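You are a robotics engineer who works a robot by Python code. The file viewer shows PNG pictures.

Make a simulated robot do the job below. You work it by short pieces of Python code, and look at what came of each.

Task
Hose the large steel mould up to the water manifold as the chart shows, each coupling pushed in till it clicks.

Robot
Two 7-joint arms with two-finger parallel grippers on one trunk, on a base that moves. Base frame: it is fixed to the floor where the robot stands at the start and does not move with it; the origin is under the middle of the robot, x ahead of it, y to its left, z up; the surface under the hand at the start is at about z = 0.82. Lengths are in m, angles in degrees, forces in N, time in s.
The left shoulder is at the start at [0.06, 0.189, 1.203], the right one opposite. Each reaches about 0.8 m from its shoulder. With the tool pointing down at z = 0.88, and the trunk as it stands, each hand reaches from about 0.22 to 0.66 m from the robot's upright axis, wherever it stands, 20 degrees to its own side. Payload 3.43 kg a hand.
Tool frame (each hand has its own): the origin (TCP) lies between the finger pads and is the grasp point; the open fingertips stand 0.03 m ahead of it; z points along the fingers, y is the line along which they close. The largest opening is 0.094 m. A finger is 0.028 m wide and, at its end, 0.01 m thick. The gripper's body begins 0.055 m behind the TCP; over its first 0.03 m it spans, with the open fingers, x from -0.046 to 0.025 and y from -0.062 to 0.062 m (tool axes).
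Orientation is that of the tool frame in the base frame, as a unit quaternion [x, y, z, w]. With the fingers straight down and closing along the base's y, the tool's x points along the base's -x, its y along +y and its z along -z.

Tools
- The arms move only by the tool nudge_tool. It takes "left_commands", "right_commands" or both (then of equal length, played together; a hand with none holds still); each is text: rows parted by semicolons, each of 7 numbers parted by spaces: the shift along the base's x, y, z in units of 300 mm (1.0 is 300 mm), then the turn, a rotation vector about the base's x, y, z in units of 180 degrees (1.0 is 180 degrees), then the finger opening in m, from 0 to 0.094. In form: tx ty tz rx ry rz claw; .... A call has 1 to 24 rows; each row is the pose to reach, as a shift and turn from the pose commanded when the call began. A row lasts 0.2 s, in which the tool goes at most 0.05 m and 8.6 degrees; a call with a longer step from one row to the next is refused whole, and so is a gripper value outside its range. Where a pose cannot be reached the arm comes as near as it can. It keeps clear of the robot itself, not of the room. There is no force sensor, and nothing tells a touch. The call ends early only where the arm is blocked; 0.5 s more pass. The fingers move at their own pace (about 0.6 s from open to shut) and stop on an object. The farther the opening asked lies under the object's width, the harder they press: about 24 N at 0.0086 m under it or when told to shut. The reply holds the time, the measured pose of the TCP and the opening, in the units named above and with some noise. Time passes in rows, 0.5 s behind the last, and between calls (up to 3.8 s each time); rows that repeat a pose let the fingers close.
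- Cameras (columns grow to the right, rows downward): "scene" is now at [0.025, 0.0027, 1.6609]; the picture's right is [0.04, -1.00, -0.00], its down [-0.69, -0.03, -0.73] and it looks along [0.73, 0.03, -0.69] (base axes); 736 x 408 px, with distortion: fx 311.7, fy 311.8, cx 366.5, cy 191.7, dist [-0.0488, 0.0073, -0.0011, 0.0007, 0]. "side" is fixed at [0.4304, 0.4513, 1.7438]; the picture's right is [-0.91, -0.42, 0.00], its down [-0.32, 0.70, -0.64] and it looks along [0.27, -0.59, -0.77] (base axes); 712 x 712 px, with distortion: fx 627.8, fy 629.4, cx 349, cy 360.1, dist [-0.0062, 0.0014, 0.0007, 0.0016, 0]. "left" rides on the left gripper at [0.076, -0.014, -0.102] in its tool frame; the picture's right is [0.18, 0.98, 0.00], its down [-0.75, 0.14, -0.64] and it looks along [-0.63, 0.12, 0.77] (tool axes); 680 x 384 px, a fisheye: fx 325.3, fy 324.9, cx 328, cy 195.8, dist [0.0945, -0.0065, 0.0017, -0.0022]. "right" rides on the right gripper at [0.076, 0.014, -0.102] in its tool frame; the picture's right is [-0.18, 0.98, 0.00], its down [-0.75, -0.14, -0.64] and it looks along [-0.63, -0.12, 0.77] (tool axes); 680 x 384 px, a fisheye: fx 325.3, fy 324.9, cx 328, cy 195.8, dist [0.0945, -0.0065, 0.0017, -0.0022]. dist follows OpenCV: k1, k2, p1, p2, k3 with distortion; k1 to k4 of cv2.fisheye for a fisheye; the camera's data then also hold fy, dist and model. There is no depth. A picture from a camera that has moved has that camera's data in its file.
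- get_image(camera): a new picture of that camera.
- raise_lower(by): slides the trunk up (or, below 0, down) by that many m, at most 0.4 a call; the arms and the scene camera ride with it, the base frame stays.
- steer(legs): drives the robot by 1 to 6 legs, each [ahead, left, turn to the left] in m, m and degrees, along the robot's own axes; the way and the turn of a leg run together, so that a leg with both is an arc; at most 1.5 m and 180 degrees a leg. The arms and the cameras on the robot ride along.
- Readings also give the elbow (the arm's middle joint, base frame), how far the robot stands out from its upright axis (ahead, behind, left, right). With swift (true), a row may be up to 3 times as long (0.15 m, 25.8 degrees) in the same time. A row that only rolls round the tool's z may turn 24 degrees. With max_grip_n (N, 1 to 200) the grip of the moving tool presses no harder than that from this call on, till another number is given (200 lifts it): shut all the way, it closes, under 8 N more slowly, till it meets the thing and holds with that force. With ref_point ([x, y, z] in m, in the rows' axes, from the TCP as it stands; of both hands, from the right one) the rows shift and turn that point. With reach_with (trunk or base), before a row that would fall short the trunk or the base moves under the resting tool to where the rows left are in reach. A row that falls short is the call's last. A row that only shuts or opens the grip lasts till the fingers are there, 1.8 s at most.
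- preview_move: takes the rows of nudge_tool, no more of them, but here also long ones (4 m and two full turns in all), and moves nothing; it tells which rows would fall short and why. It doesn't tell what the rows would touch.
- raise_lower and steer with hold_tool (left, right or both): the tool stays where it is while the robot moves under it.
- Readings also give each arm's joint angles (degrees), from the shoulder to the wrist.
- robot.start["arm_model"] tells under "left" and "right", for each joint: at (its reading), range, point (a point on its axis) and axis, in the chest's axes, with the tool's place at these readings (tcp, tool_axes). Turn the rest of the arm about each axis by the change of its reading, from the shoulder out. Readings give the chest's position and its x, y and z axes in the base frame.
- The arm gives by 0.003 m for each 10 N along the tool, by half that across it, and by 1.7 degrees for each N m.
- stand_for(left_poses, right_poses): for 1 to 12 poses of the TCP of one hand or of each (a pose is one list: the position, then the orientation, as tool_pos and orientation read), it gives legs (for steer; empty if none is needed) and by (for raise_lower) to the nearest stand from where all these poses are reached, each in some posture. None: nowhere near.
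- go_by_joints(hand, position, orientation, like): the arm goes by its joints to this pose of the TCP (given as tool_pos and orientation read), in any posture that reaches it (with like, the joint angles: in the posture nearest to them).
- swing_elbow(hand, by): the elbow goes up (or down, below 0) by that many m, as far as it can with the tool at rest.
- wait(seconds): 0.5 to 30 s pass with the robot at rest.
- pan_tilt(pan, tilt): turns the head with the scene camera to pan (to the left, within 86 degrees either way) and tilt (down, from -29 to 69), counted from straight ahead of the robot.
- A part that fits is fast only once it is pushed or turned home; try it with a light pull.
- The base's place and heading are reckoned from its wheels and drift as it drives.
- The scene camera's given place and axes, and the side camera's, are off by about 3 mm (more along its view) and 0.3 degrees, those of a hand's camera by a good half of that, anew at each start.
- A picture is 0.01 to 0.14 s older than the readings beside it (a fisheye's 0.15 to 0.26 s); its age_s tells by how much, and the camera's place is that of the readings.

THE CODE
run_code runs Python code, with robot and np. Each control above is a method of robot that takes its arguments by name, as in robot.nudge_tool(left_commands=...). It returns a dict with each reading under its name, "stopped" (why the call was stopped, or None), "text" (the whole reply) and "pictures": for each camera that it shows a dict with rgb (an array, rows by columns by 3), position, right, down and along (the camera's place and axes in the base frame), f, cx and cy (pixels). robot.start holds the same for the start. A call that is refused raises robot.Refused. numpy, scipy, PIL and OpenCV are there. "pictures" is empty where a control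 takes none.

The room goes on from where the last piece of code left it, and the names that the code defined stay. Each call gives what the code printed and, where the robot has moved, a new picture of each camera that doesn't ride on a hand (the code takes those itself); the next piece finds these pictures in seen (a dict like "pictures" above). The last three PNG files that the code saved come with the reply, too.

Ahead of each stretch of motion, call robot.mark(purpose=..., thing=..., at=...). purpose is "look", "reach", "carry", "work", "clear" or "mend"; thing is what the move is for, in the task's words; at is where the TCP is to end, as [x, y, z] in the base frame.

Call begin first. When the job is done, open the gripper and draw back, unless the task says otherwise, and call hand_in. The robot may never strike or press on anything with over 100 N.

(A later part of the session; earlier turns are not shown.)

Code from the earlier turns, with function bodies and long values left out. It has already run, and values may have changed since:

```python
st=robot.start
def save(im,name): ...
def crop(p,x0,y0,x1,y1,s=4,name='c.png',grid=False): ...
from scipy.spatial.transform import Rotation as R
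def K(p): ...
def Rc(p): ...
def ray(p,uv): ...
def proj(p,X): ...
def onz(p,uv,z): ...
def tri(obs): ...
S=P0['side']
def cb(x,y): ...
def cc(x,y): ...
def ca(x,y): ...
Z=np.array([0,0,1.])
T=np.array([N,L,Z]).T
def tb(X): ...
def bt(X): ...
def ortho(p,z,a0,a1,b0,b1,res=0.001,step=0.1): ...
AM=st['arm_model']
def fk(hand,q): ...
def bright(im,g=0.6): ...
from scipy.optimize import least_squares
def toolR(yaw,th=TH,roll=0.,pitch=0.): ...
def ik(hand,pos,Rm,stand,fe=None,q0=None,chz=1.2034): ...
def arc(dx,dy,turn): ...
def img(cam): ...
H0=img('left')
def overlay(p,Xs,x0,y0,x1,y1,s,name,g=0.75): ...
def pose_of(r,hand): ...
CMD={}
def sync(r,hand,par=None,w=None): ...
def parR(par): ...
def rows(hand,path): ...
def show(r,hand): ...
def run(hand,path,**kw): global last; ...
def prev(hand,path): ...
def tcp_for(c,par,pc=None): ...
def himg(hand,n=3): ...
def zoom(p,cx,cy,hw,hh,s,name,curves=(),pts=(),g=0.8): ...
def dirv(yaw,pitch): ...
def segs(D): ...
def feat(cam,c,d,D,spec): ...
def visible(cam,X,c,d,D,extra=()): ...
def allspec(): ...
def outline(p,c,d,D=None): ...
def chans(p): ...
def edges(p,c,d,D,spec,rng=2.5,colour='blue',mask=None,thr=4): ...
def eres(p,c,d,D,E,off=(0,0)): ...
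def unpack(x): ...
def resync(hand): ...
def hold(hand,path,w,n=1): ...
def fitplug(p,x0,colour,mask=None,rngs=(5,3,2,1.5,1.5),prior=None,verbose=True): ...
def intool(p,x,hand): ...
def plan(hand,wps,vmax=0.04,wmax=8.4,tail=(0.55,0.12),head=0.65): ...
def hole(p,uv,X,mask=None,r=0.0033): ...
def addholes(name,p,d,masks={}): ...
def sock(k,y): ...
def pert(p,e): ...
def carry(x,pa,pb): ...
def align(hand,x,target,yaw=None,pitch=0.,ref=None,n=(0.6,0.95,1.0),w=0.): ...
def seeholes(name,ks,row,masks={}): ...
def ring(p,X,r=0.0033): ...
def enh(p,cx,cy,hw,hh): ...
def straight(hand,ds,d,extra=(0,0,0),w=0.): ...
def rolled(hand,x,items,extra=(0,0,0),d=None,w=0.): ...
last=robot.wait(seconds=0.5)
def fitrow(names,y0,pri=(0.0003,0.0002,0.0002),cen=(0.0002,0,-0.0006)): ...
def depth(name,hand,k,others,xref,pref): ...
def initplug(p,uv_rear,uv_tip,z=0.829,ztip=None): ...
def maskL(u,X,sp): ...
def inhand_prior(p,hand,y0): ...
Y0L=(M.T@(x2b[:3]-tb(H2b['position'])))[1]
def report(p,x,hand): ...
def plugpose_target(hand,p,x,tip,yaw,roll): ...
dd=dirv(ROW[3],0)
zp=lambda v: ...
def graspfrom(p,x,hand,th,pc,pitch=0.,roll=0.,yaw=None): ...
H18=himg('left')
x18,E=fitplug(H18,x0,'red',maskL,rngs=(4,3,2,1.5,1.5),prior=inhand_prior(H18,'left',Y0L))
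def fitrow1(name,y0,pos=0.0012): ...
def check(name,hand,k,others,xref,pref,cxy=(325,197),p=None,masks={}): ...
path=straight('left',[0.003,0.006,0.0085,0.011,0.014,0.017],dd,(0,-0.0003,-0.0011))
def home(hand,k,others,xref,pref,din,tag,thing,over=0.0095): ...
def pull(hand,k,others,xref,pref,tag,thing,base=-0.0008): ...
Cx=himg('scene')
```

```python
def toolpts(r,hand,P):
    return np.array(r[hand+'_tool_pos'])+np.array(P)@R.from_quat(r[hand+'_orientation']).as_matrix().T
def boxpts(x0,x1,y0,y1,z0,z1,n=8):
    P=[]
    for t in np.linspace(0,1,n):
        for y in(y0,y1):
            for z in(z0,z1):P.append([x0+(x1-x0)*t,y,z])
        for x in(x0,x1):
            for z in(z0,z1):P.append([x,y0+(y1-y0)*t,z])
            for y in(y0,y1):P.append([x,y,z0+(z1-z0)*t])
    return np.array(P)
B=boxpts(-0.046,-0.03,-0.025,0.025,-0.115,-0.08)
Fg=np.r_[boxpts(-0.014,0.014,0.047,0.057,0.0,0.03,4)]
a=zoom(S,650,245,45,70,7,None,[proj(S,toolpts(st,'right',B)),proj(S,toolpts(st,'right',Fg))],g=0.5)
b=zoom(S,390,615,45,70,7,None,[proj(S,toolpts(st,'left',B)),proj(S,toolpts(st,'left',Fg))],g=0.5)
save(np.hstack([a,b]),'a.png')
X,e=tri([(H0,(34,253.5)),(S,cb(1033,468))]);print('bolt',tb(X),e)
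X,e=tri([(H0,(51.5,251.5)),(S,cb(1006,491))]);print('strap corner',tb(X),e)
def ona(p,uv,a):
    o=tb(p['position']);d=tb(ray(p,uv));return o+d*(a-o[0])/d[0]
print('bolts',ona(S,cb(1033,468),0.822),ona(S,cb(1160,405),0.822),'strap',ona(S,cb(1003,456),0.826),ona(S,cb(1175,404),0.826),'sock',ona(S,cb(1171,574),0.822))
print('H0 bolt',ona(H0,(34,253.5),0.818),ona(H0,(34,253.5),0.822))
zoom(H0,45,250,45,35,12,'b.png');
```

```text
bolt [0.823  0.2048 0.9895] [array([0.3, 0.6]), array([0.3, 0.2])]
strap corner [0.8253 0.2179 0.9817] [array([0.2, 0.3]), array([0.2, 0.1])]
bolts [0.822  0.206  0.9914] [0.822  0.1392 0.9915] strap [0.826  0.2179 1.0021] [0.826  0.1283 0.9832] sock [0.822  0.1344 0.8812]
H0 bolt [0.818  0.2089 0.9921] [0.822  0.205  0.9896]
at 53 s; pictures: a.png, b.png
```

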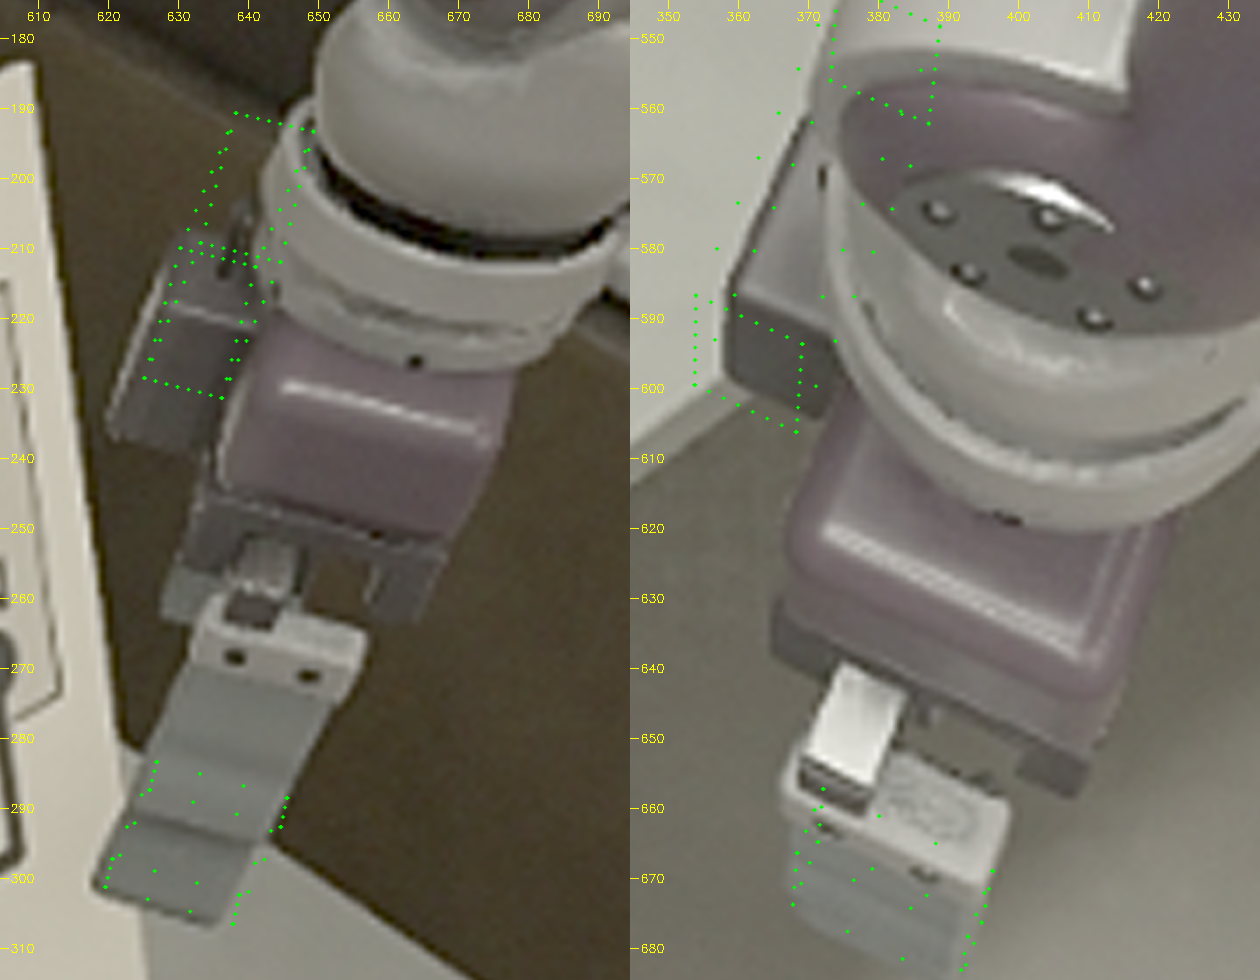

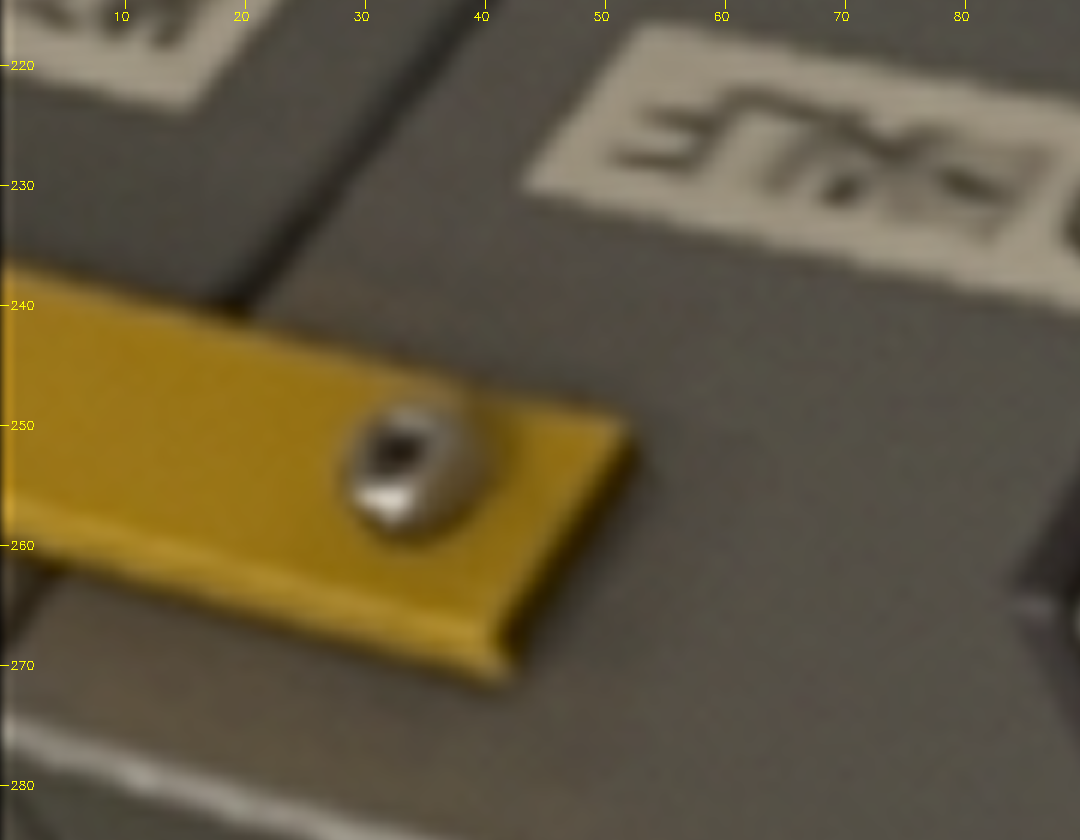

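```python
def stand_now():
    c=tb(last['chest position']);ax=np.array(last['chest axes']);return c,T.T@ax.T
def fkw(hand,q):
    c,Rs=stand_now();t,M,P,A=fk(hand,q);return c+Rs@t,Rs@M,P@Rs.T+c,A@Rs.T
print(fkw('left',last['left_joint angles'])[0],pose_of(last,'left')[0])
def ikw(hand,pos,Rm,q0,j=2,val=15,wt=0.02):
    rg=np.array(AM[hand]['range'])
    def f(q):
        t,M,P,A=fkw(hand,q)
        return np.r_[(t-pos)*1000,R.from_matrix(M@Rm.T).as_rotvec()*300,(q[j]-val)*wt]
    s=least_squares(f,np.clip(q0,rg[:,0]+1,rg[:,1]-1),bounds=(rg[:,0],rg[:,1]));return s.x,np.linalg.norm(s.fun[:6])
parB=(-247,21,0,0)
for nm,c_,dz in [('hover',(0.457,0.323,0.8295),0.05),('down',(0.457,0.323,0.8295),0.008),('slid',(0.438,0.315,0.8295),0)]:
    g=tcp_for(c_,parB,np.array([0,0,0.025]))-dz*parR(parB)[:,2]
    for j3 in (0,20,40):
        q,e=ikw('left',g,parR(parB),[-39,35,30,115,-45,12,-165],2,j3);print(nm,np.round(q),round(e,2))
```

```text
[0.7934 0.5376 0.9062] [0.7954 0.5366 0.9056]
hover [ -37.   53.    0.  132.  -37.   17. -172.] 0.0
hover [ -37.   52.    1.  132.  -37.   17. -172.] 0.05
hover [ -37.   52.    1.  131.  -37.   17. -172.] 0.09
down [ -35.   61.    0.  131.  -59.   12. -151.] 0.0
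down [ -35.   49.   20.  120.  -50.   14. -160.] 0.0
down [ -35.   37.   40.  107.  -38.   17. -172.] 0.0
slid [ -39.   62.    0.  133.  -69.   10. -137.] 0.0
slid [ -39.   51.   20.  121.  -57.   11. -149.] 0.0
slid [ -39.   39.   40.  109.  -41.   14. -165.] 0.0
at 53 s; pictures: none, as the robot has not moved
```

```python
TOOLP=np.r_[boxpts(-0.014,0.014,-0.032,0.032,0.0,0.03,3),boxpts(-0.025,0.025,-0.062,0.062,-0.11,-0.05,5),boxpts(-0.046,-0.025,-0.022,0.022,-0.10,-0.06,3),boxpts(0.066,0.10,-0.035,0.035,-0.13,-0.095,3)]
def armpts(hand,q):
    t,M,P,A=fkw(hand,q);pts=[np.c_[t+TOOLP@M.T,np.zeros(len(TOOLP))]]
    zt=M[:,2]
    for a,b,r0,r1 in [(P[1],P[2],.055,.055),(P[2],P[3],.05,.05),(P[3],P[4],.045,.042),(P[4],P[5],.04,.036),(P[5],t-0.11*zt,.046,.04),(P[0]-[0,0,0.08],P[1],.075,.06)]:
        s=np.linspace(0,1,10)[:,None];pts.append(np.c_[a+(b-a)*s,r0+(r1-r0)*s])
    return np.vstack(pts)
def dbox(X,lo,hi): return np.linalg.norm(np.maximum(np.maximum(np.array(lo)-X,X-np.array(hi)),0),axis=1)
def dchart(X):
    o=np.array([0.518,0,0.82]);u=np.array([0.152,0,0.260]);Lh=np.linalg.norm(u);u/=Lh;n=np.array([-u[2],0,u[0]])
    Y=np.c_[(X-o)@u,X[:,1],(X-o)@n];return dbox(Y,[0,-0.352,-0.004],[Lh,0.076,0.002])
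def clear(hand,q):
    Pp=armpts(hand,q);X=Pp[:,:3];r_=Pp[:,3]
    return dict(chart=(dchart(X)-r_).min(),mould=(dbox(X,[0.818,0.036,0.82],[1.0,0.316,1.03])-r_).min(),manif=(dbox(X,[0.818,0.385,0.82],[0.89,0.63,0.95])-r_).min(),low=(X[:,2]-r_).min()-0.82,wall=1.02-(X[:,0]+r_).max())
def fmt(d): return ' '.join('%s %.3f'%kv for kv in d.items())
resync('left');c=CMD['left'];p0=c['p'].copy();zt=c['M'][:,2]
pr=p0-0.05*zt+[-0.012,0,0]
qa,e=ikw('left',pr,c['M'],last['left_joint angles'],2,-6);print(qa,e)
for ro in (-8,8):
    ph=(-247,21,ro,0);hv=tcp_for((0.457,0.323,0.8295+0.042),ph,np.array([0,0,0.025]))
    qb,e=ikw('left',hv,parR(ph),[-39,35,30,115,-45,12,-165],2,10);print(ro,hv,np.round(qb),e)
    if qb[6]>-168: QB,HV,PH=qb,hv,ph
for s in np.linspace(0,1,11):
    q=qa+(QB-qa)*s;print(round(s,1),fkw('left',q)[0],fmt(clear('left',q)))
```

```text
[  21.9806   59.1807   -6.       90.981  -146.9393  -26.9194  130.8988] 2.657106643035194e-13
-8 [0.4635 0.316  0.8946] [ -31.   61.  -12.  142.  -44.   11. -172.] 22.429076598887256
8 [0.4575 0.3135 0.8946] [ -41.   48.   10.  132.  -71.   17. -131.] 5.045030347256848e-13
0.0 [0.7691 0.5443 0.9529] chart 0.379 mould 0.180 manif 0.026 low 0.095 wall 0.224
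0.1 [0.7671 0.4845 0.9405] chart 0.367 mould 0.131 manif 0.017 low 0.086 wall 0.219
0.2 [0.7553 0.4305 0.9281] chart 0.316 mould 0.103 manif 0.022 low 0.073 wall 0.217
0.3 [0.7346 0.3836 0.916 ] chart 0.280 mould 0.073 manif 0.044 low 0.058 wall 0.233
0.4 [0.706  0.3449 0.9045] chart 0.241 mould 0.066 manif 0.062 low 0.046 wall 0.261
0.5 [0.6709 0.3153 0.8943] chart 0.201 mould 0.090 manif 0.093 low 0.038 wall 0.285
0.6 [0.6309 0.2955 0.8862] chart 0.160 mould 0.099 manif 0.119 low 0.032 wall 0.300
0.7 [0.5876 0.2857 0.8812] chart 0.143 mould 0.133 manif 0.159 low 0.030 wall 0.335
0.8 [0.543  0.2859 0.8803] chart 0.134 mould 0.173 manif 0.204 low 0.026 wall 0.375
0.9 [0.499  0.2956 0.8845] chart 0.112 mould 0.220 manif 0.266 low 0.027 wall 0.422
1.0 [0.4575 0.3135 0.8946] chart 0.136 mould 0.285 manif 0.305 low 0.037 wall 0.487
at 53 s; pictures: none, as the robot has not moved
```

```python
par0=CMD['left']['par'].copy()
pr=np.array([0.74,0.535,0.99])
qa,e=ikw('left',pr,c['M'],last['left_joint angles'],2,-3);print(qa,e)
PH=(-247,21,7,0);HV=tcp_for((0.457,0.323,0.8295+0.047),PH,np.array([0,0,0.025]))
QB,e=ikw('left',HV,parR(PH),[-39,35,30,115,-45,12,-165],2,10);print(QB,e)
for s in np.linspace(0,1,11):
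    q=qa+(QB-qa)*s;print(round(s,1),fkw('left',q)[0],fmt(clear('left',q)))
path=[(p0,c['M'],0.036,par0)]+plan('left',[(p0-0.035*zt,par0,0.036),(pr,par0,0.034)],tail=(0.5,))
q=prev('left',path)
def gojoints(hand,pos,par,like):
    global last
    r=robot.go_by_joints(hand=hand,position=[float(v) for v in bt(pos)],orientation=[float(v) for v in R.from_matrix(T@parR(par)).as_quat()],like=[float(v) for v in like]);last=r
    CMD[hand].update(p=np.array(pos),M=parR(par),par=np.array(par,float));show(r,hand);return r
if 'every row' in q['text']:
    robot.mark(purpose='clear',thing='red hose coupling in FLOW 2',at=[float(v) for v in bt(pr)])
    r=run('left',path)
    robot.mark(purpose='reach',thing='loose blue hose coupling',at=[float(v) for v in bt(HV)])
    r=gojoints('left',HV,PH,QB)
    H23=himg('left');crop(bright(H23['rgb'],0.8),0,0,680,384,2,'a.png')
    zoom(H23,335,110,60,70,7,'b.png',[outline(H23,bt([0.457,0.323,0.829]),bt(dirv(113,-2)))])
```

```text
[  22.2191   48.9555   -3.       99.4181 -145.5509  -25.9882  129.1305] 1.587720054527814e-13
[ -40.1879   47.2558   10.      132.4169  -66.7363   16.4808 -136.5993] 5.327887961360657e-13
0.0 [0.74  0.535 0.99 ] chart 0.379 mould 0.182 manif 0.057 low 0.123 wall 0.253
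0.1 [0.7403 0.4799 0.9751] chart 0.353 mould 0.143 manif 0.044 low 0.121 wall 0.246
0.2 [0.7314 0.43   0.9601] chart 0.307 mould 0.119 manif 0.046 low 0.105 wall 0.241
0.3 [0.7141 0.3865 0.9453] chart 0.276 mould 0.089 manif 0.063 low 0.087 wall 0.254
0.4 [0.6892 0.3502 0.9309] chart 0.241 mould 0.083 manif 0.087 low 0.073 wall 0.278
0.5 [0.658  0.3221 0.9176] chart 0.204 mould 0.104 manif 0.117 low 0.061 wall 0.299
0.6 [0.6216 0.3028 0.9062] chart 0.165 mould 0.110 manif 0.133 low 0.052 wall 0.310
0.7 [0.5817 0.2926 0.8978] chart 0.151 mould 0.140 manif 0.167 low 0.046 wall 0.342
0.8 [0.5399 0.2914 0.8933] chart 0.139 mould 0.176 manif 0.206 low 0.039 wall 0.378
0.9 [0.4981 0.2987 0.8936] chart 0.117 mould 0.220 manif 0.266 low 0.036 wall 0.422
1.0 [0.4579 0.3136 0.8997] chart 0.137 mould 0.283 manif 0.304 low 0.043 wall 0.485
5 every row is in reach
left t 54.8 stopped None tcp [0.7368 0.5333 0.9887] err mm [-3.2 -1.7 -1.3] rot err [-0.02  0.06 -0.05] w 0.0336 q [22.4, 49.7, -4.9, 101.5, -144.5, -25.5, 127.7] chest z 1.1981
left t 59.2 stopped None tcp [0.4584 0.3125 0.8999] err mm [ 0.6 -1.1  0.2] rot err [ 0.  -0.2  0.1] w 0.0336 q [-40.0, 48.4, 8.0, 133.9, -69.2, 16.3, -134.2] chest z 1.1975
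at 59 s; pictures: scene, side, a.png, b.png
```

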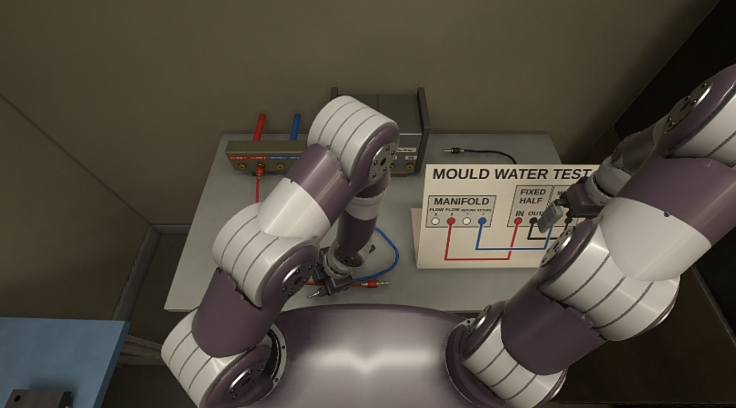

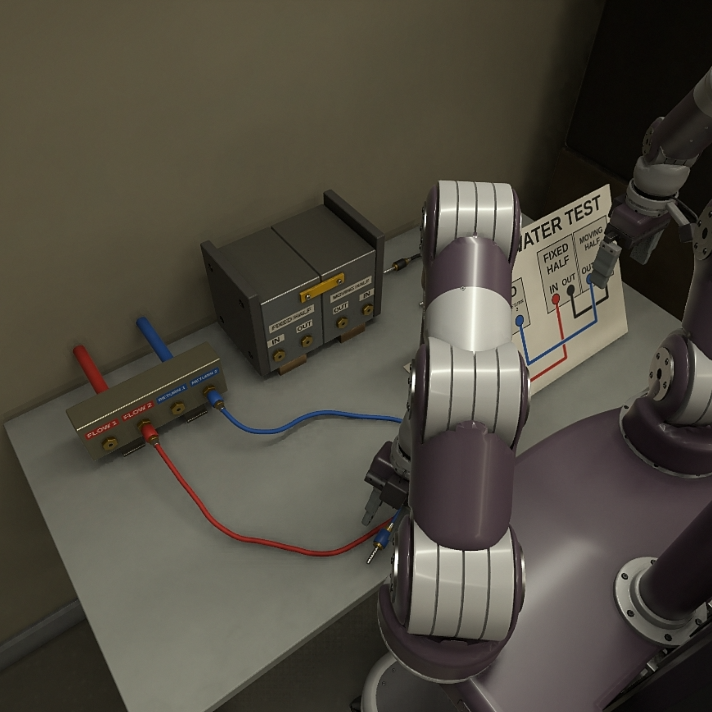

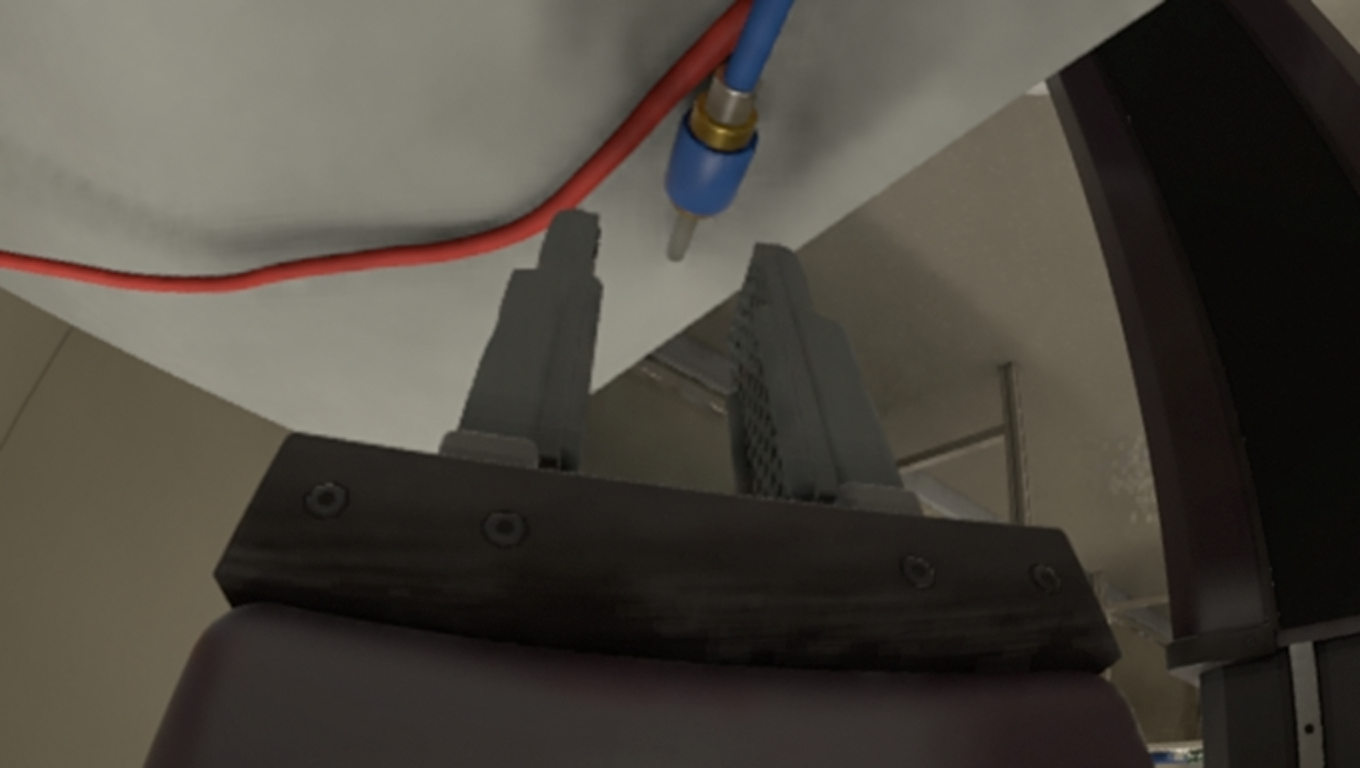

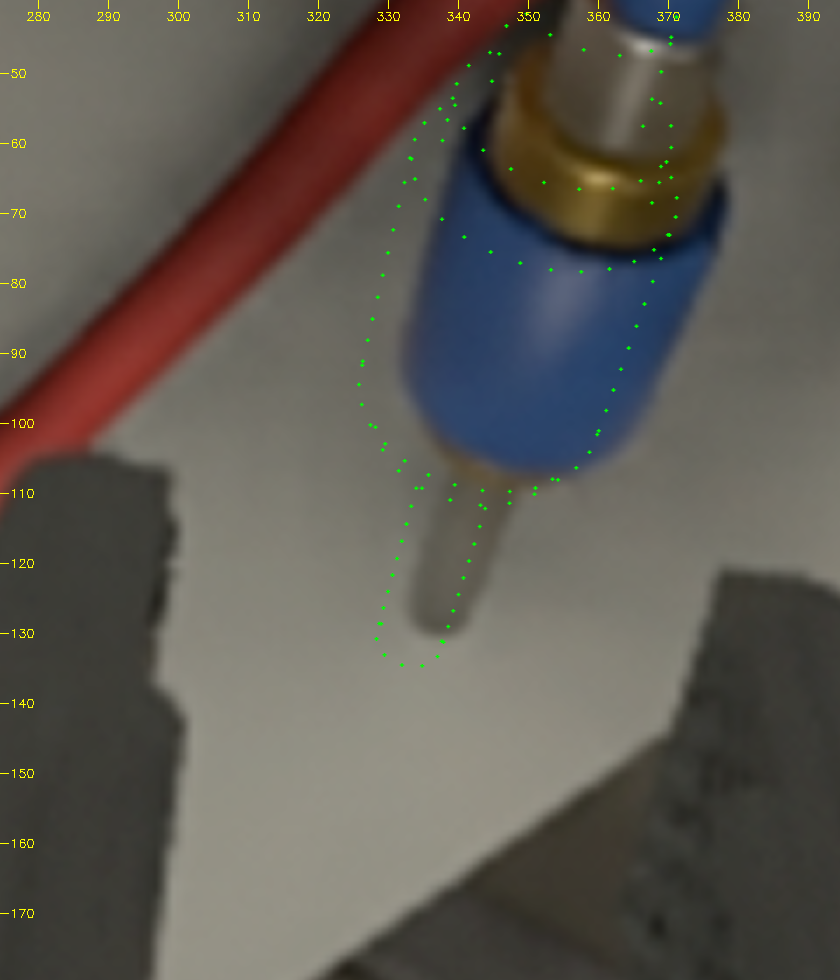

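```python
x0=initplug(H23,(369,38),(337.5,126),0.830,0.828);print(x0)
zp=lambda v:np.r_[(v[2]-0.8290)/0.0004*0.4]
x23,E=fitplug(H23,x0,'blue',rngs=(4,3,2,1.5,1.5),prior=zp)
zoom(H23,345,85,50,55,8,'b.png',[outline(H23,bt(x23[:3]),bt(dirv(*x23[3:])))],[e[1] for e in E]);
d=dirv(x23[3],0);l=np.cross(Z,d)
for uv in [(350,28),(330,50),(312,71),(290,93),(265,112)]:
    X=tb(onz(H23,uv,0.8228))-x23[:3];print(uv,'along',round(X@d*1000,1),'lat',round(X@l*1000,1))
print('edge',[tb(onz(H23,uv,0.819)) for uv in [(330,175),(420,110),(520,42)]])
```

```text
[  0.4554   0.3189   0.8298 111.3941  -2.4802]
plug [  0.4553   0.3188   0.8287 111.4203  -3.5266] n 122 rms 0.48 sd [0.0002 0.0004 0.0004 0.1057 0.269 ]
(350, 28) along -25.1 lat -10.0
(330, 50) along -8.9 lat -16.7
(312, 71) along 8.3 lat -23.7
(290, 93) along 29.6 lat -34.2
(265, 112) along 52.8 lat -49.1
edge [array([0.4072, 0.4196, 0.819 ]), array([0.408 , 0.3172, 0.819 ]), array([0.4071, 0.2473, 0.819 ])]
at 59 s; pictures: b.png
```

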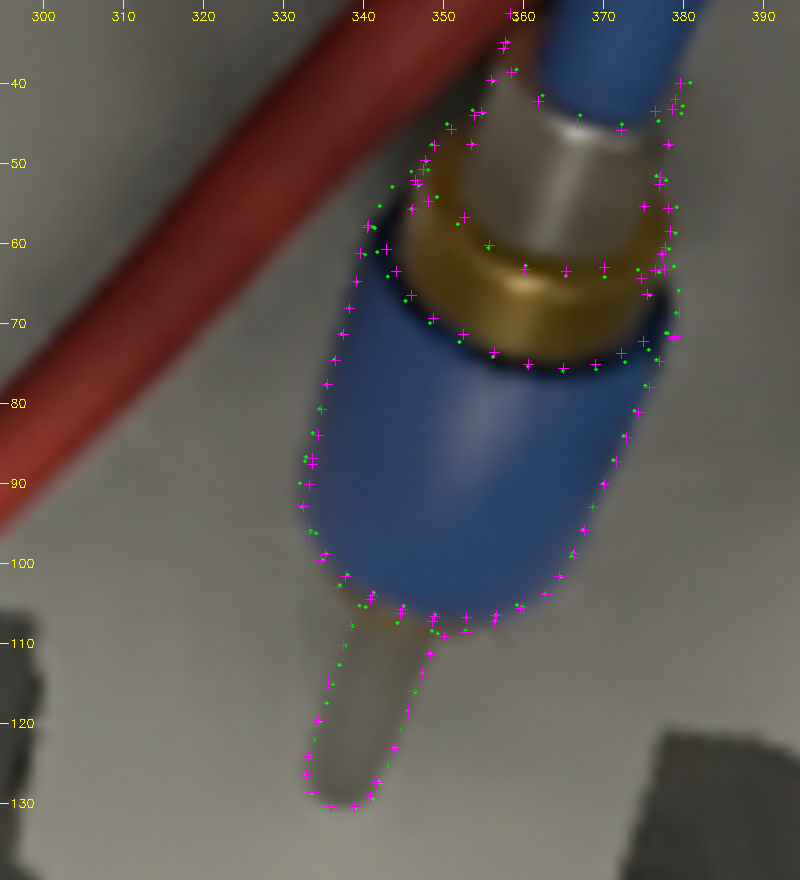

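```python
resync('left')
yawB=x23[3]-360
g0,par=graspfrom(H23,x23,'left',18,(0.0,0,0.025),yaw=yawB);g0[2]=0.861
par1=(yawB,18,2,0);par2=(yawB+6,18,1,0)
path=plan('left',[(g0+[0,0,0.009],par1,0.032),(g0+0.003*l,par1,0.028),(g0+0.019*l,par2,0.026)],vmax=0.014,tail=(0.3,))
gend=path[-1][0].copy();gend[2]=0.852;par3=(yawB+8,18,0,0)
q=prev('left',path+[(gend,parR(par3),0.026,par3)])
if 'every row' in q['text']:
    robot.mark(purpose='reach',thing='loose blue hose coupling',at=[float(v) for v in bt(gend)])
    r=run('left',path)
    H24=himg('left');crop(bright(H24['rgb'],0.8),0,0,680,384,2,'a.png')
    x0=x23.copy();x0[:3]+=0.016*l;x0[3]+=8
    zoom(H24,335,130,70,70,7,'b.png',[outline(H24,bt(x0[:3]),bt(dirv(*x0[3:])))]);
```

```text
plug [0.457  0.3171 0.8291] tcp [0.4598 0.31   0.8529] low corner 0.8200064848307516
7 every row is in reach
left t 61.9 stopped None tcp [0.4406 0.3056 0.8607] err mm [-1.5  2.5 -0.3] rot err [ 0.05 -0.11  0.24] w 0.0263 q [-37.8, 50.8, 16.9, 126.5, -77.8, 8.4, -124.8] chest z 1.1975
at 62 s; pictures: scene, side, a.png, b.png
```

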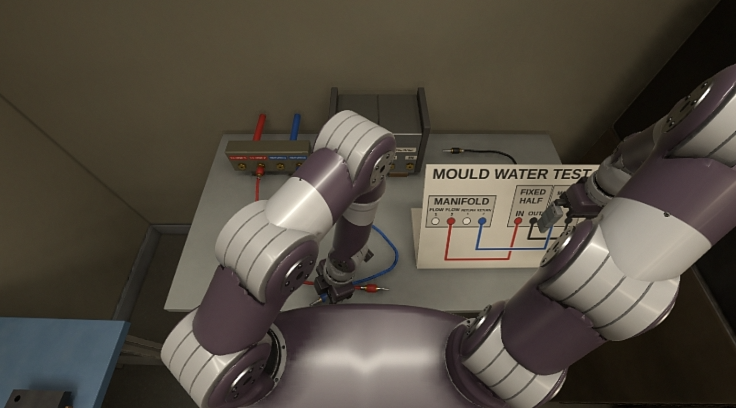

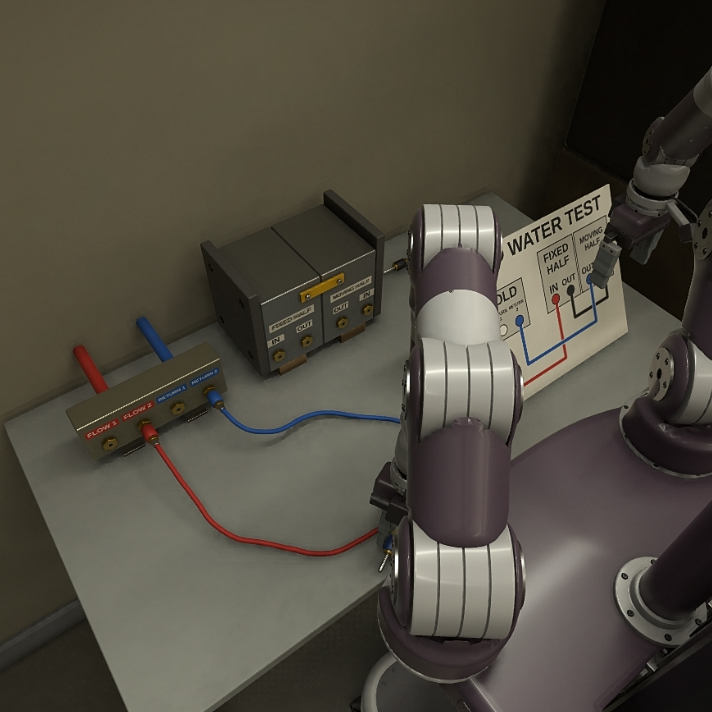

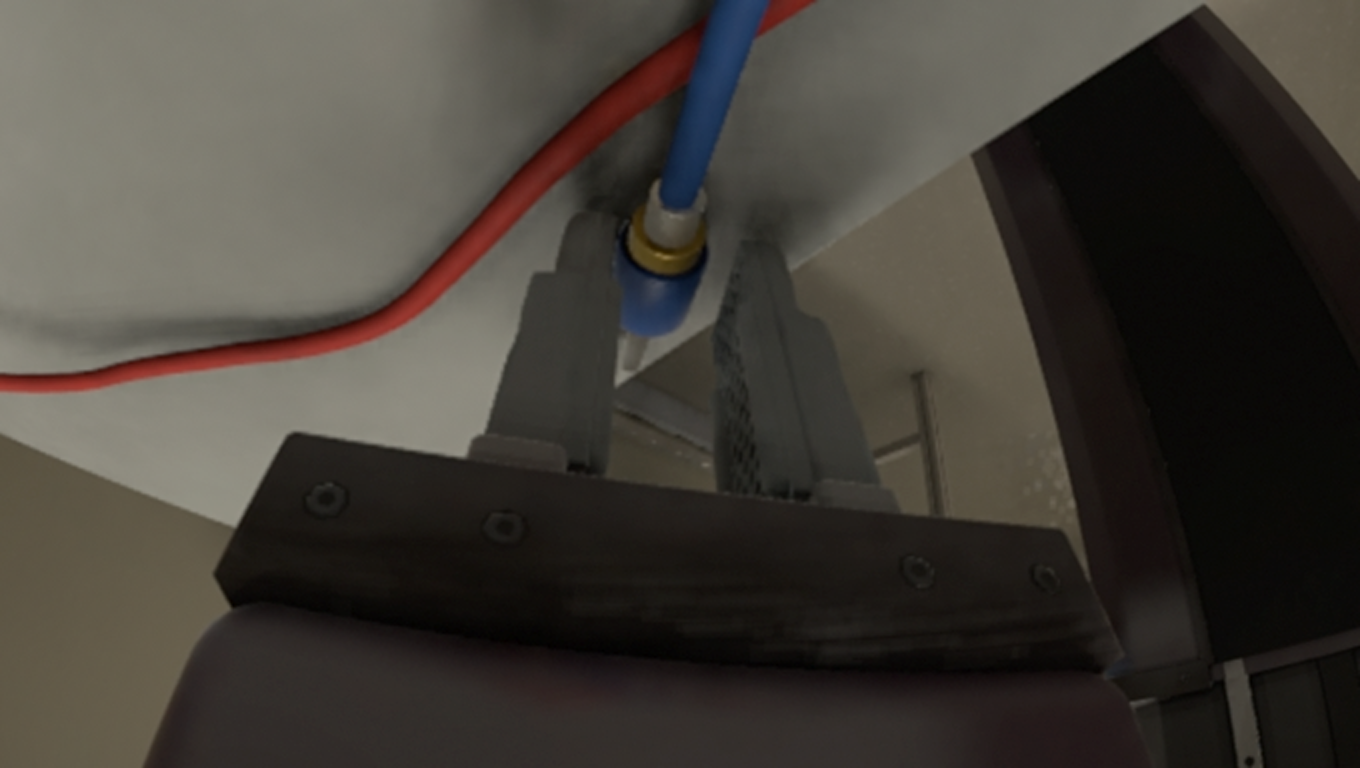

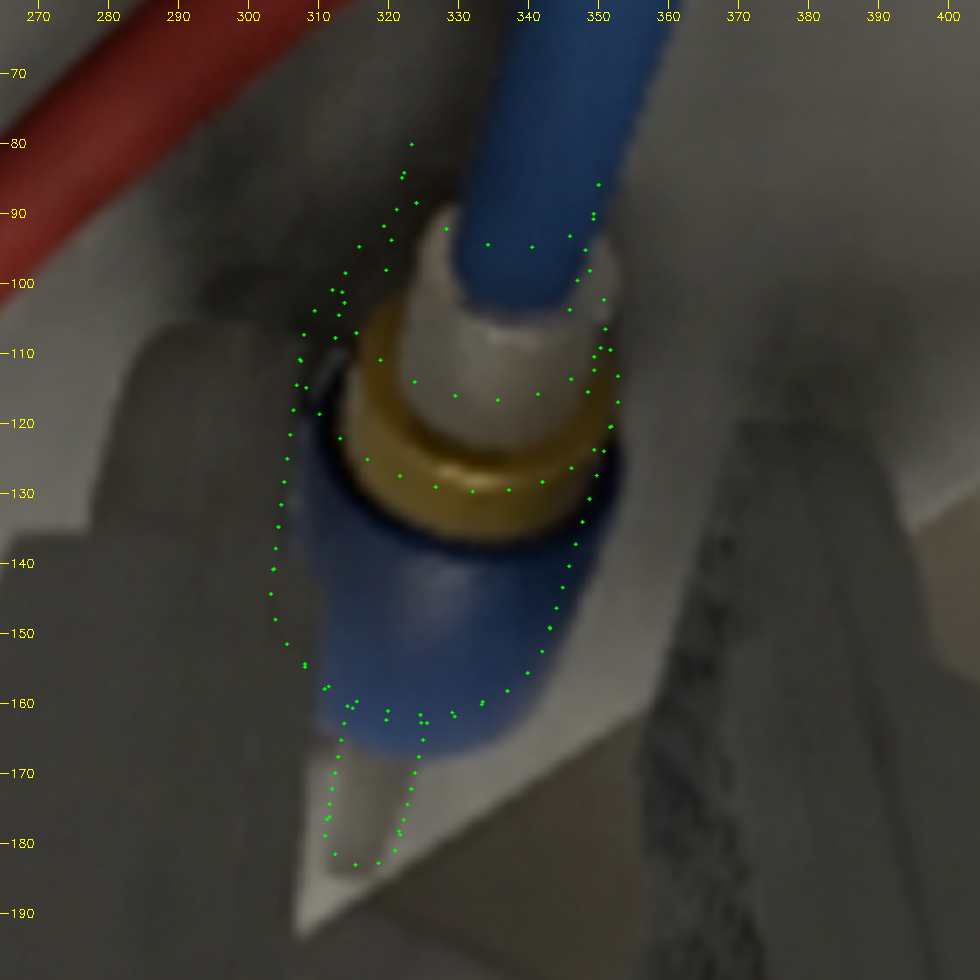

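```python
x0=initplug(H24,(339,98),(316,181),0.832,0.825);print(x0)
mk=lambda u,X,sp:u[0]>np.interp(u[1],[100,108,138,145,180,220],[300,310,310,314,311,309])
x24,E=fitplug(H24,x0,'blue',mk,rngs=(4,3,2,1.5,1.5),prior=lambda v:np.r_[(v[2]-0.8294)/0.0005*0.4])
zoom(H24,330,135,50,60,8,'b.png',[outline(H24,bt(x24[:3]),bt(dirv(*x24[3:])))],[e[1] for e in E]);
d=dirv(x24[3],0);l=np.cross(Z,d)
for uv in [(320,42),(285,72),(255,100)]:
    X=tb(onz(H24,uv,0.8228))-x24[:3];print(uv,'along',round(X@d*1000,1),'lat',round(X@l*1000,1))
```

```text
[  0.4373   0.3159   0.8299 118.0068  -6.3413]
plug [  0.4377   0.3156   0.8294 117.2955  -5.1534] n 81 rms 0.56 sd [0.0003 0.0004 0.0004 0.1238 0.374 ]
(320, 42) along -44.8 lat -11.7
(285, 72) along -27.5 lat -23.7
(255, 100) along -8.9 lat -36.2
at 62 s; pictures: b.png
```

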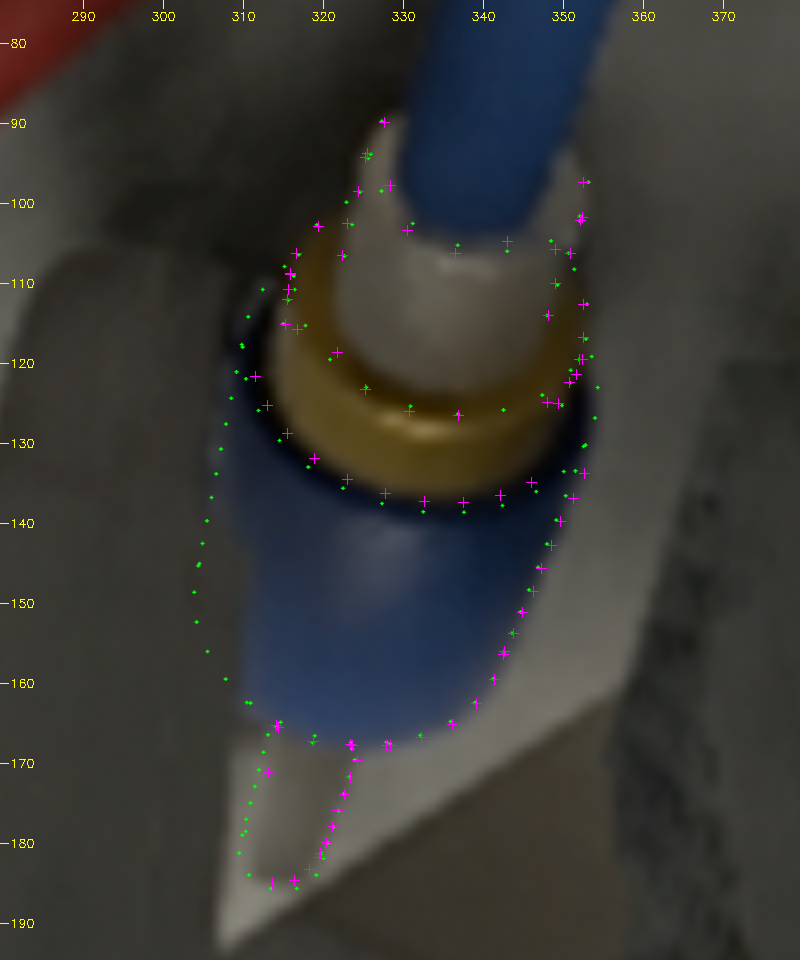

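```python
resync('left')
g,par=graspfrom(H24,x24,'left',16.8,(-0.0006,0,0.0242),yaw=x24[3]-360);g[2]=0.8522
path=plan('left',[(g+[0,0,0.005],par,0.028),(g,par,0.027)],vmax=0.008,tail=(0.3,))
path=hold('left',path,0.0,2)
q=prev('left',path)
if 'every row' in q['text']:
    robot.mark(purpose='reach',thing='loose blue hose coupling',at=[float(v) for v in bt(g)])
    r=run('left',path)
    H25=himg('left')
    x25,E=fitplug(H25,x24,'blue',maskL,rngs=(4,3,2,1.5,1.5),prior=inhand_prior(H25,'left',Y0L))
    zoom(H25,335,155,55,60,8,'a.png',[outline(H25,bt(x25[:3]),bt(dirv(*x25[3:])))],[e[1] for e in E]);report(H25,x25,'left');
```

```text
plug [0.4396 0.3145 0.829 ] tcp [0.4431 0.3078 0.852 ] low corner 0.8192150597354803
5 every row is in reach
left t 63.5 stopped None tcp [0.4447 0.3063 0.8525] err mm [ 1.6 -1.4  0.3] rot err [0.07 0.28 0.09] w 0.0197 q [-35.9, 50.3, 20.2, 123.7, -81.1, 7.3, -123.9] chest z 1.1975
plug [  0.4379   0.3146   0.8299 117.3527  -5.5747] n 59 rms 0.53 sd [0.0004 0.0006 0.0005 0.1323 0.4174]
in tool [-0.0002  0.0015  0.0248] theta 22.564154981088326 lat -0.05364813038127483 finger front 0.014747420322847222 rear -0.01110918113321987
at 64 s; pictures: scene, side, a.png
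```

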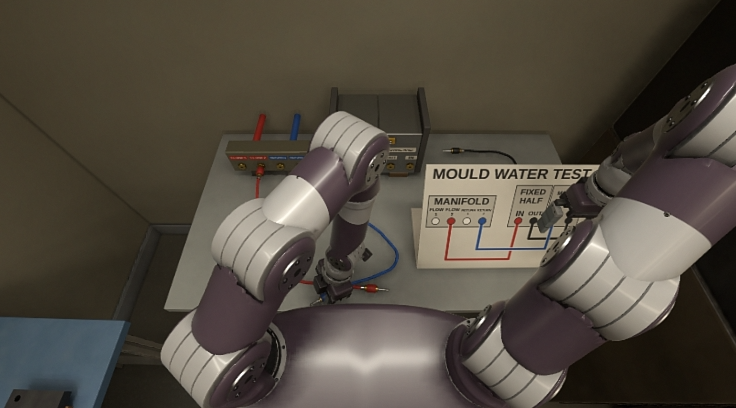

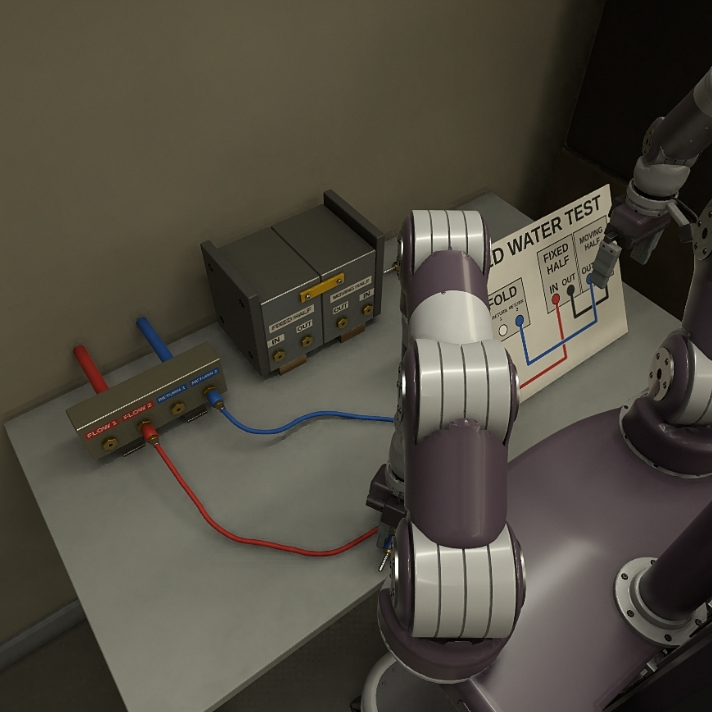

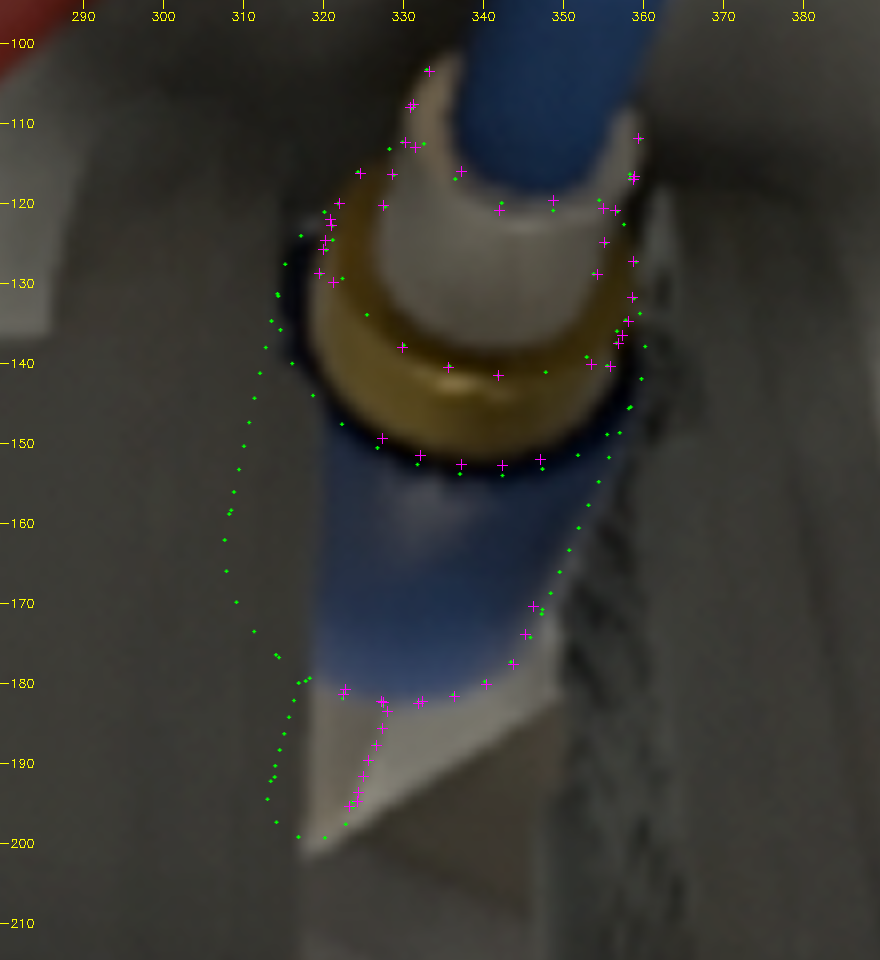

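```python
resync('left');p0=CMD['left']['p'];par0=CMD['left']['par'];print(par0)
def simpath(hand,path,q,j3=None,verbose=True):
    out=[];worst={}
    for p,M,w,par in path:
        q,e=ikw(hand,p,M,q,2,q[2] if j3 is None else j3,0.01);cl=clear(hand,q);out.append(q)
        for k,v in cl.items(): worst[k]=min(worst.get(k,9),v)
        if verbose: print(np.round(p,3),np.round(par),np.round(q),round(e,1),'chart %.3f mould %.3f'%(cl['chart'],cl['mould']))
    print('worst',fmt(worst));return out
pathC1=plan('left',[(p0+[0.003,-0.006,0.04],(-238,17,6,0),0),((0.45,0.23,0.97),(-185,14,18,0),0),((0.465,0.15,1.01),(-135,14,12,0),0),((0.53,0.17,1.01),(-85,17,4,0),0)],tail=(0.5,))
qs=simpath('left',pathC1,np.array(last['left_joint angles']),25)
q=prev('left',pathC1)
```

```text
[-242.7045   16.8       0.        0.    ]
[0.447 0.303 0.877] [-240.   17.    4.    0.] [ -38.   42.   25.  123.  -65.   10. -135.] 0.0 chart 0.137 mould 0.280
[0.448 0.295 0.906] [-234.   17.    8.    0.] [ -41.   36.   25.  124.  -48.   15. -141.] 0.0 chart 0.135 mould 0.274
[0.449 0.285 0.923] [-226.   16.   11.    0.] [ -43.   33.   25.  123.  -37.   19. -143.] 0.0 chart 0.128 mould 0.266
[0.449 0.275 0.936] [-218.   16.   14.    0.] [ -45.   31.   25.  122.  -28.   23. -143.] 0.0 chart 0.121 mould 0.259
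[0.449 0.264 0.946] [-210.   15.   15.    0.] [ -46.   29.   25.  119.  -22.   27. -140.] 0.0 chart 0.115 mould 0.253
[0.449 0.254 0.954] [-202.   15.   17.    0.] [ -46.   28.   25.  117.  -16.   31. -137.] 0.0 chart 0.110 mould 0.249
[0.449 0.242 0.962] [-194.   14.   18.    0.] [ -46.   28.   25.  114.  -11.   35. -134.] 0.0 chart 0.107 mould 0.246
[0.45  0.231 0.97 ] [-185.   14.   18.    0.] [ -46.   27.   25.  112.   -6.   39. -131.] 0.0 chart 0.105 mould 0.245
[0.451 0.217 0.978] [-177.   14.   18.    0.] [ -46.   27.   25.  109.   -1.   42. -128.] 0.0 chart 0.106 mould 0.238
[0.452 0.2   0.987] [-169.   14.   17.    0.] [ -45.   26.   25.  107.    4.   44. -124.] 0.0 chart 0.107 mould 0.232
[0.455 0.183 0.995] [-161.   14.   16.    0.] [ -45.   25.   25.  105.    8.   46. -120.] 0.0 chart 0.111 mould 0.228
[0.457 0.168 1.002] [-153.   14.   15.    0.] [ -45.   25.   25.  103.   13.   46. -116.] 0.0 chart 0.109 mould 0.228
[0.46  0.156 1.007] [-145.   14.   13.    0.] [ -44.   24.   25.  103.   16.   45. -112.] 0.0 chart 0.105 mould 0.230
[0.464 0.15  1.01 ] [-137.   14.   12.    0.] [ -43.   23.   25.  104.   20.   43. -108.] 0.0 chart 0.103 mould 0.233
[0.469 0.15  1.01 ] [-129.   14.   11.    0.] [ -42.   22.   25.  106.   23.   40. -105.] 0.0 chart 0.104 mould 0.238
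[0.476 0.15  1.01 ] [-121.   14.   10.    0.] [ -40.   21.   25.  107.   27.   37. -102.] 0.0 chart 0.104 mould 0.243
[0.485 0.152 1.01 ] [-113.   15.    9.    0.] [-38.  20.  25. 109.  31.  34. -99.] 0.0 chart 0.101 mould 0.247
[0.497 0.154 1.01 ] [-105.   15.    7.    0.] [-37.  20.  25. 110.  35.  31. -98.] 0.0 chart 0.093 mould 0.245
[0.509 0.159 1.01 ] [-97.  16.   6.   0.] [-35.  19.  25. 112.  39.  27. -96.] 0.0 chart 0.087 mould 0.238
[0.523 0.166 1.01 ] [-89.  17.   5.   0.] [-33.  18.  25. 113.  44.  24. -96.] 0.0 chart 0.084 mould 0.231
[0.53 0.17 1.01] [-85.  17.   4.   0.] [-32.  18.  25. 114.  47.  22. -95.] 0.0 chart 0.086 mould 0.224
worst chart 0.084 mould 0.224 manif 0.299 low 0.023 wall 0.421
21 every row is in reach
at 64 s; pictures: scene, side
```

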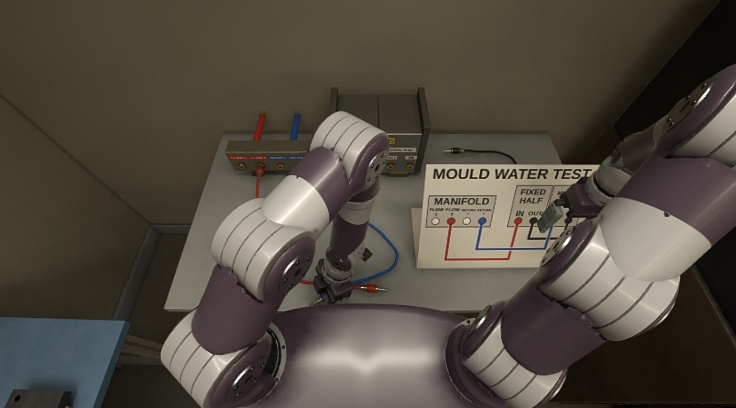

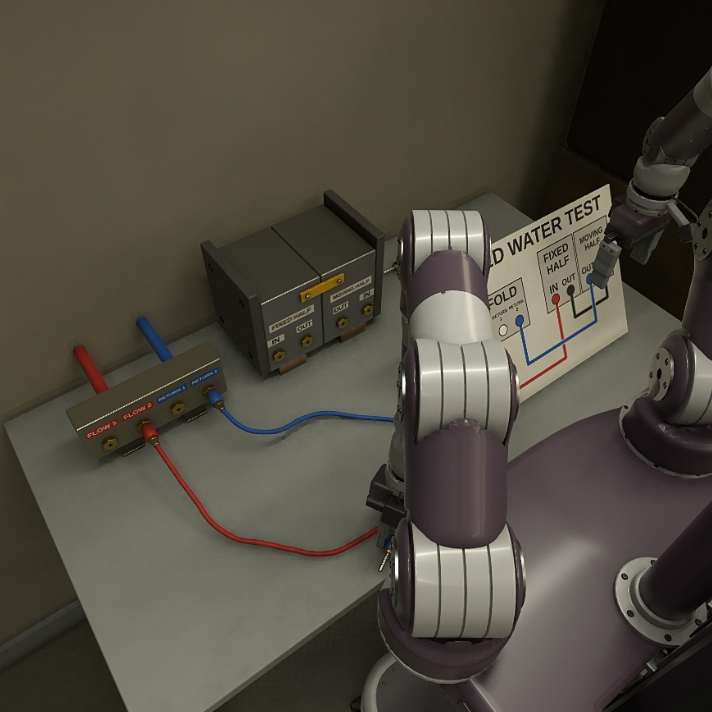

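```python
robot.mark(purpose='carry',thing='blue hose coupling to the moving half OUT',at=[float(v) for v in bt([0.755,0.136,0.908])])
r=run('left',pathC1)
H26=himg('left');crop(bright(H26['rgb'],0.8),0,0,680,384,2,'a.png')
x26=carry(x25,H25,H26)
zoom(H26,335,155,55,60,8,'b.png',[outline(H26,bt(x26[:3]),bt(dirv(*x26[3:])))]);
```

```text
left t 68.1 stopped None tcp [0.5292 0.1704 1.011 ] err mm [-0.8  0.4  1. ] rot err [ 0.03 -0.18 -0.21] w 0.0197 q [-32.2, 34.7, -6.0, 132.6, 55.8, 19.0, -104.9] chest z 1.1975
at 68 s; pictures: scene, side, a.png, b.png
```

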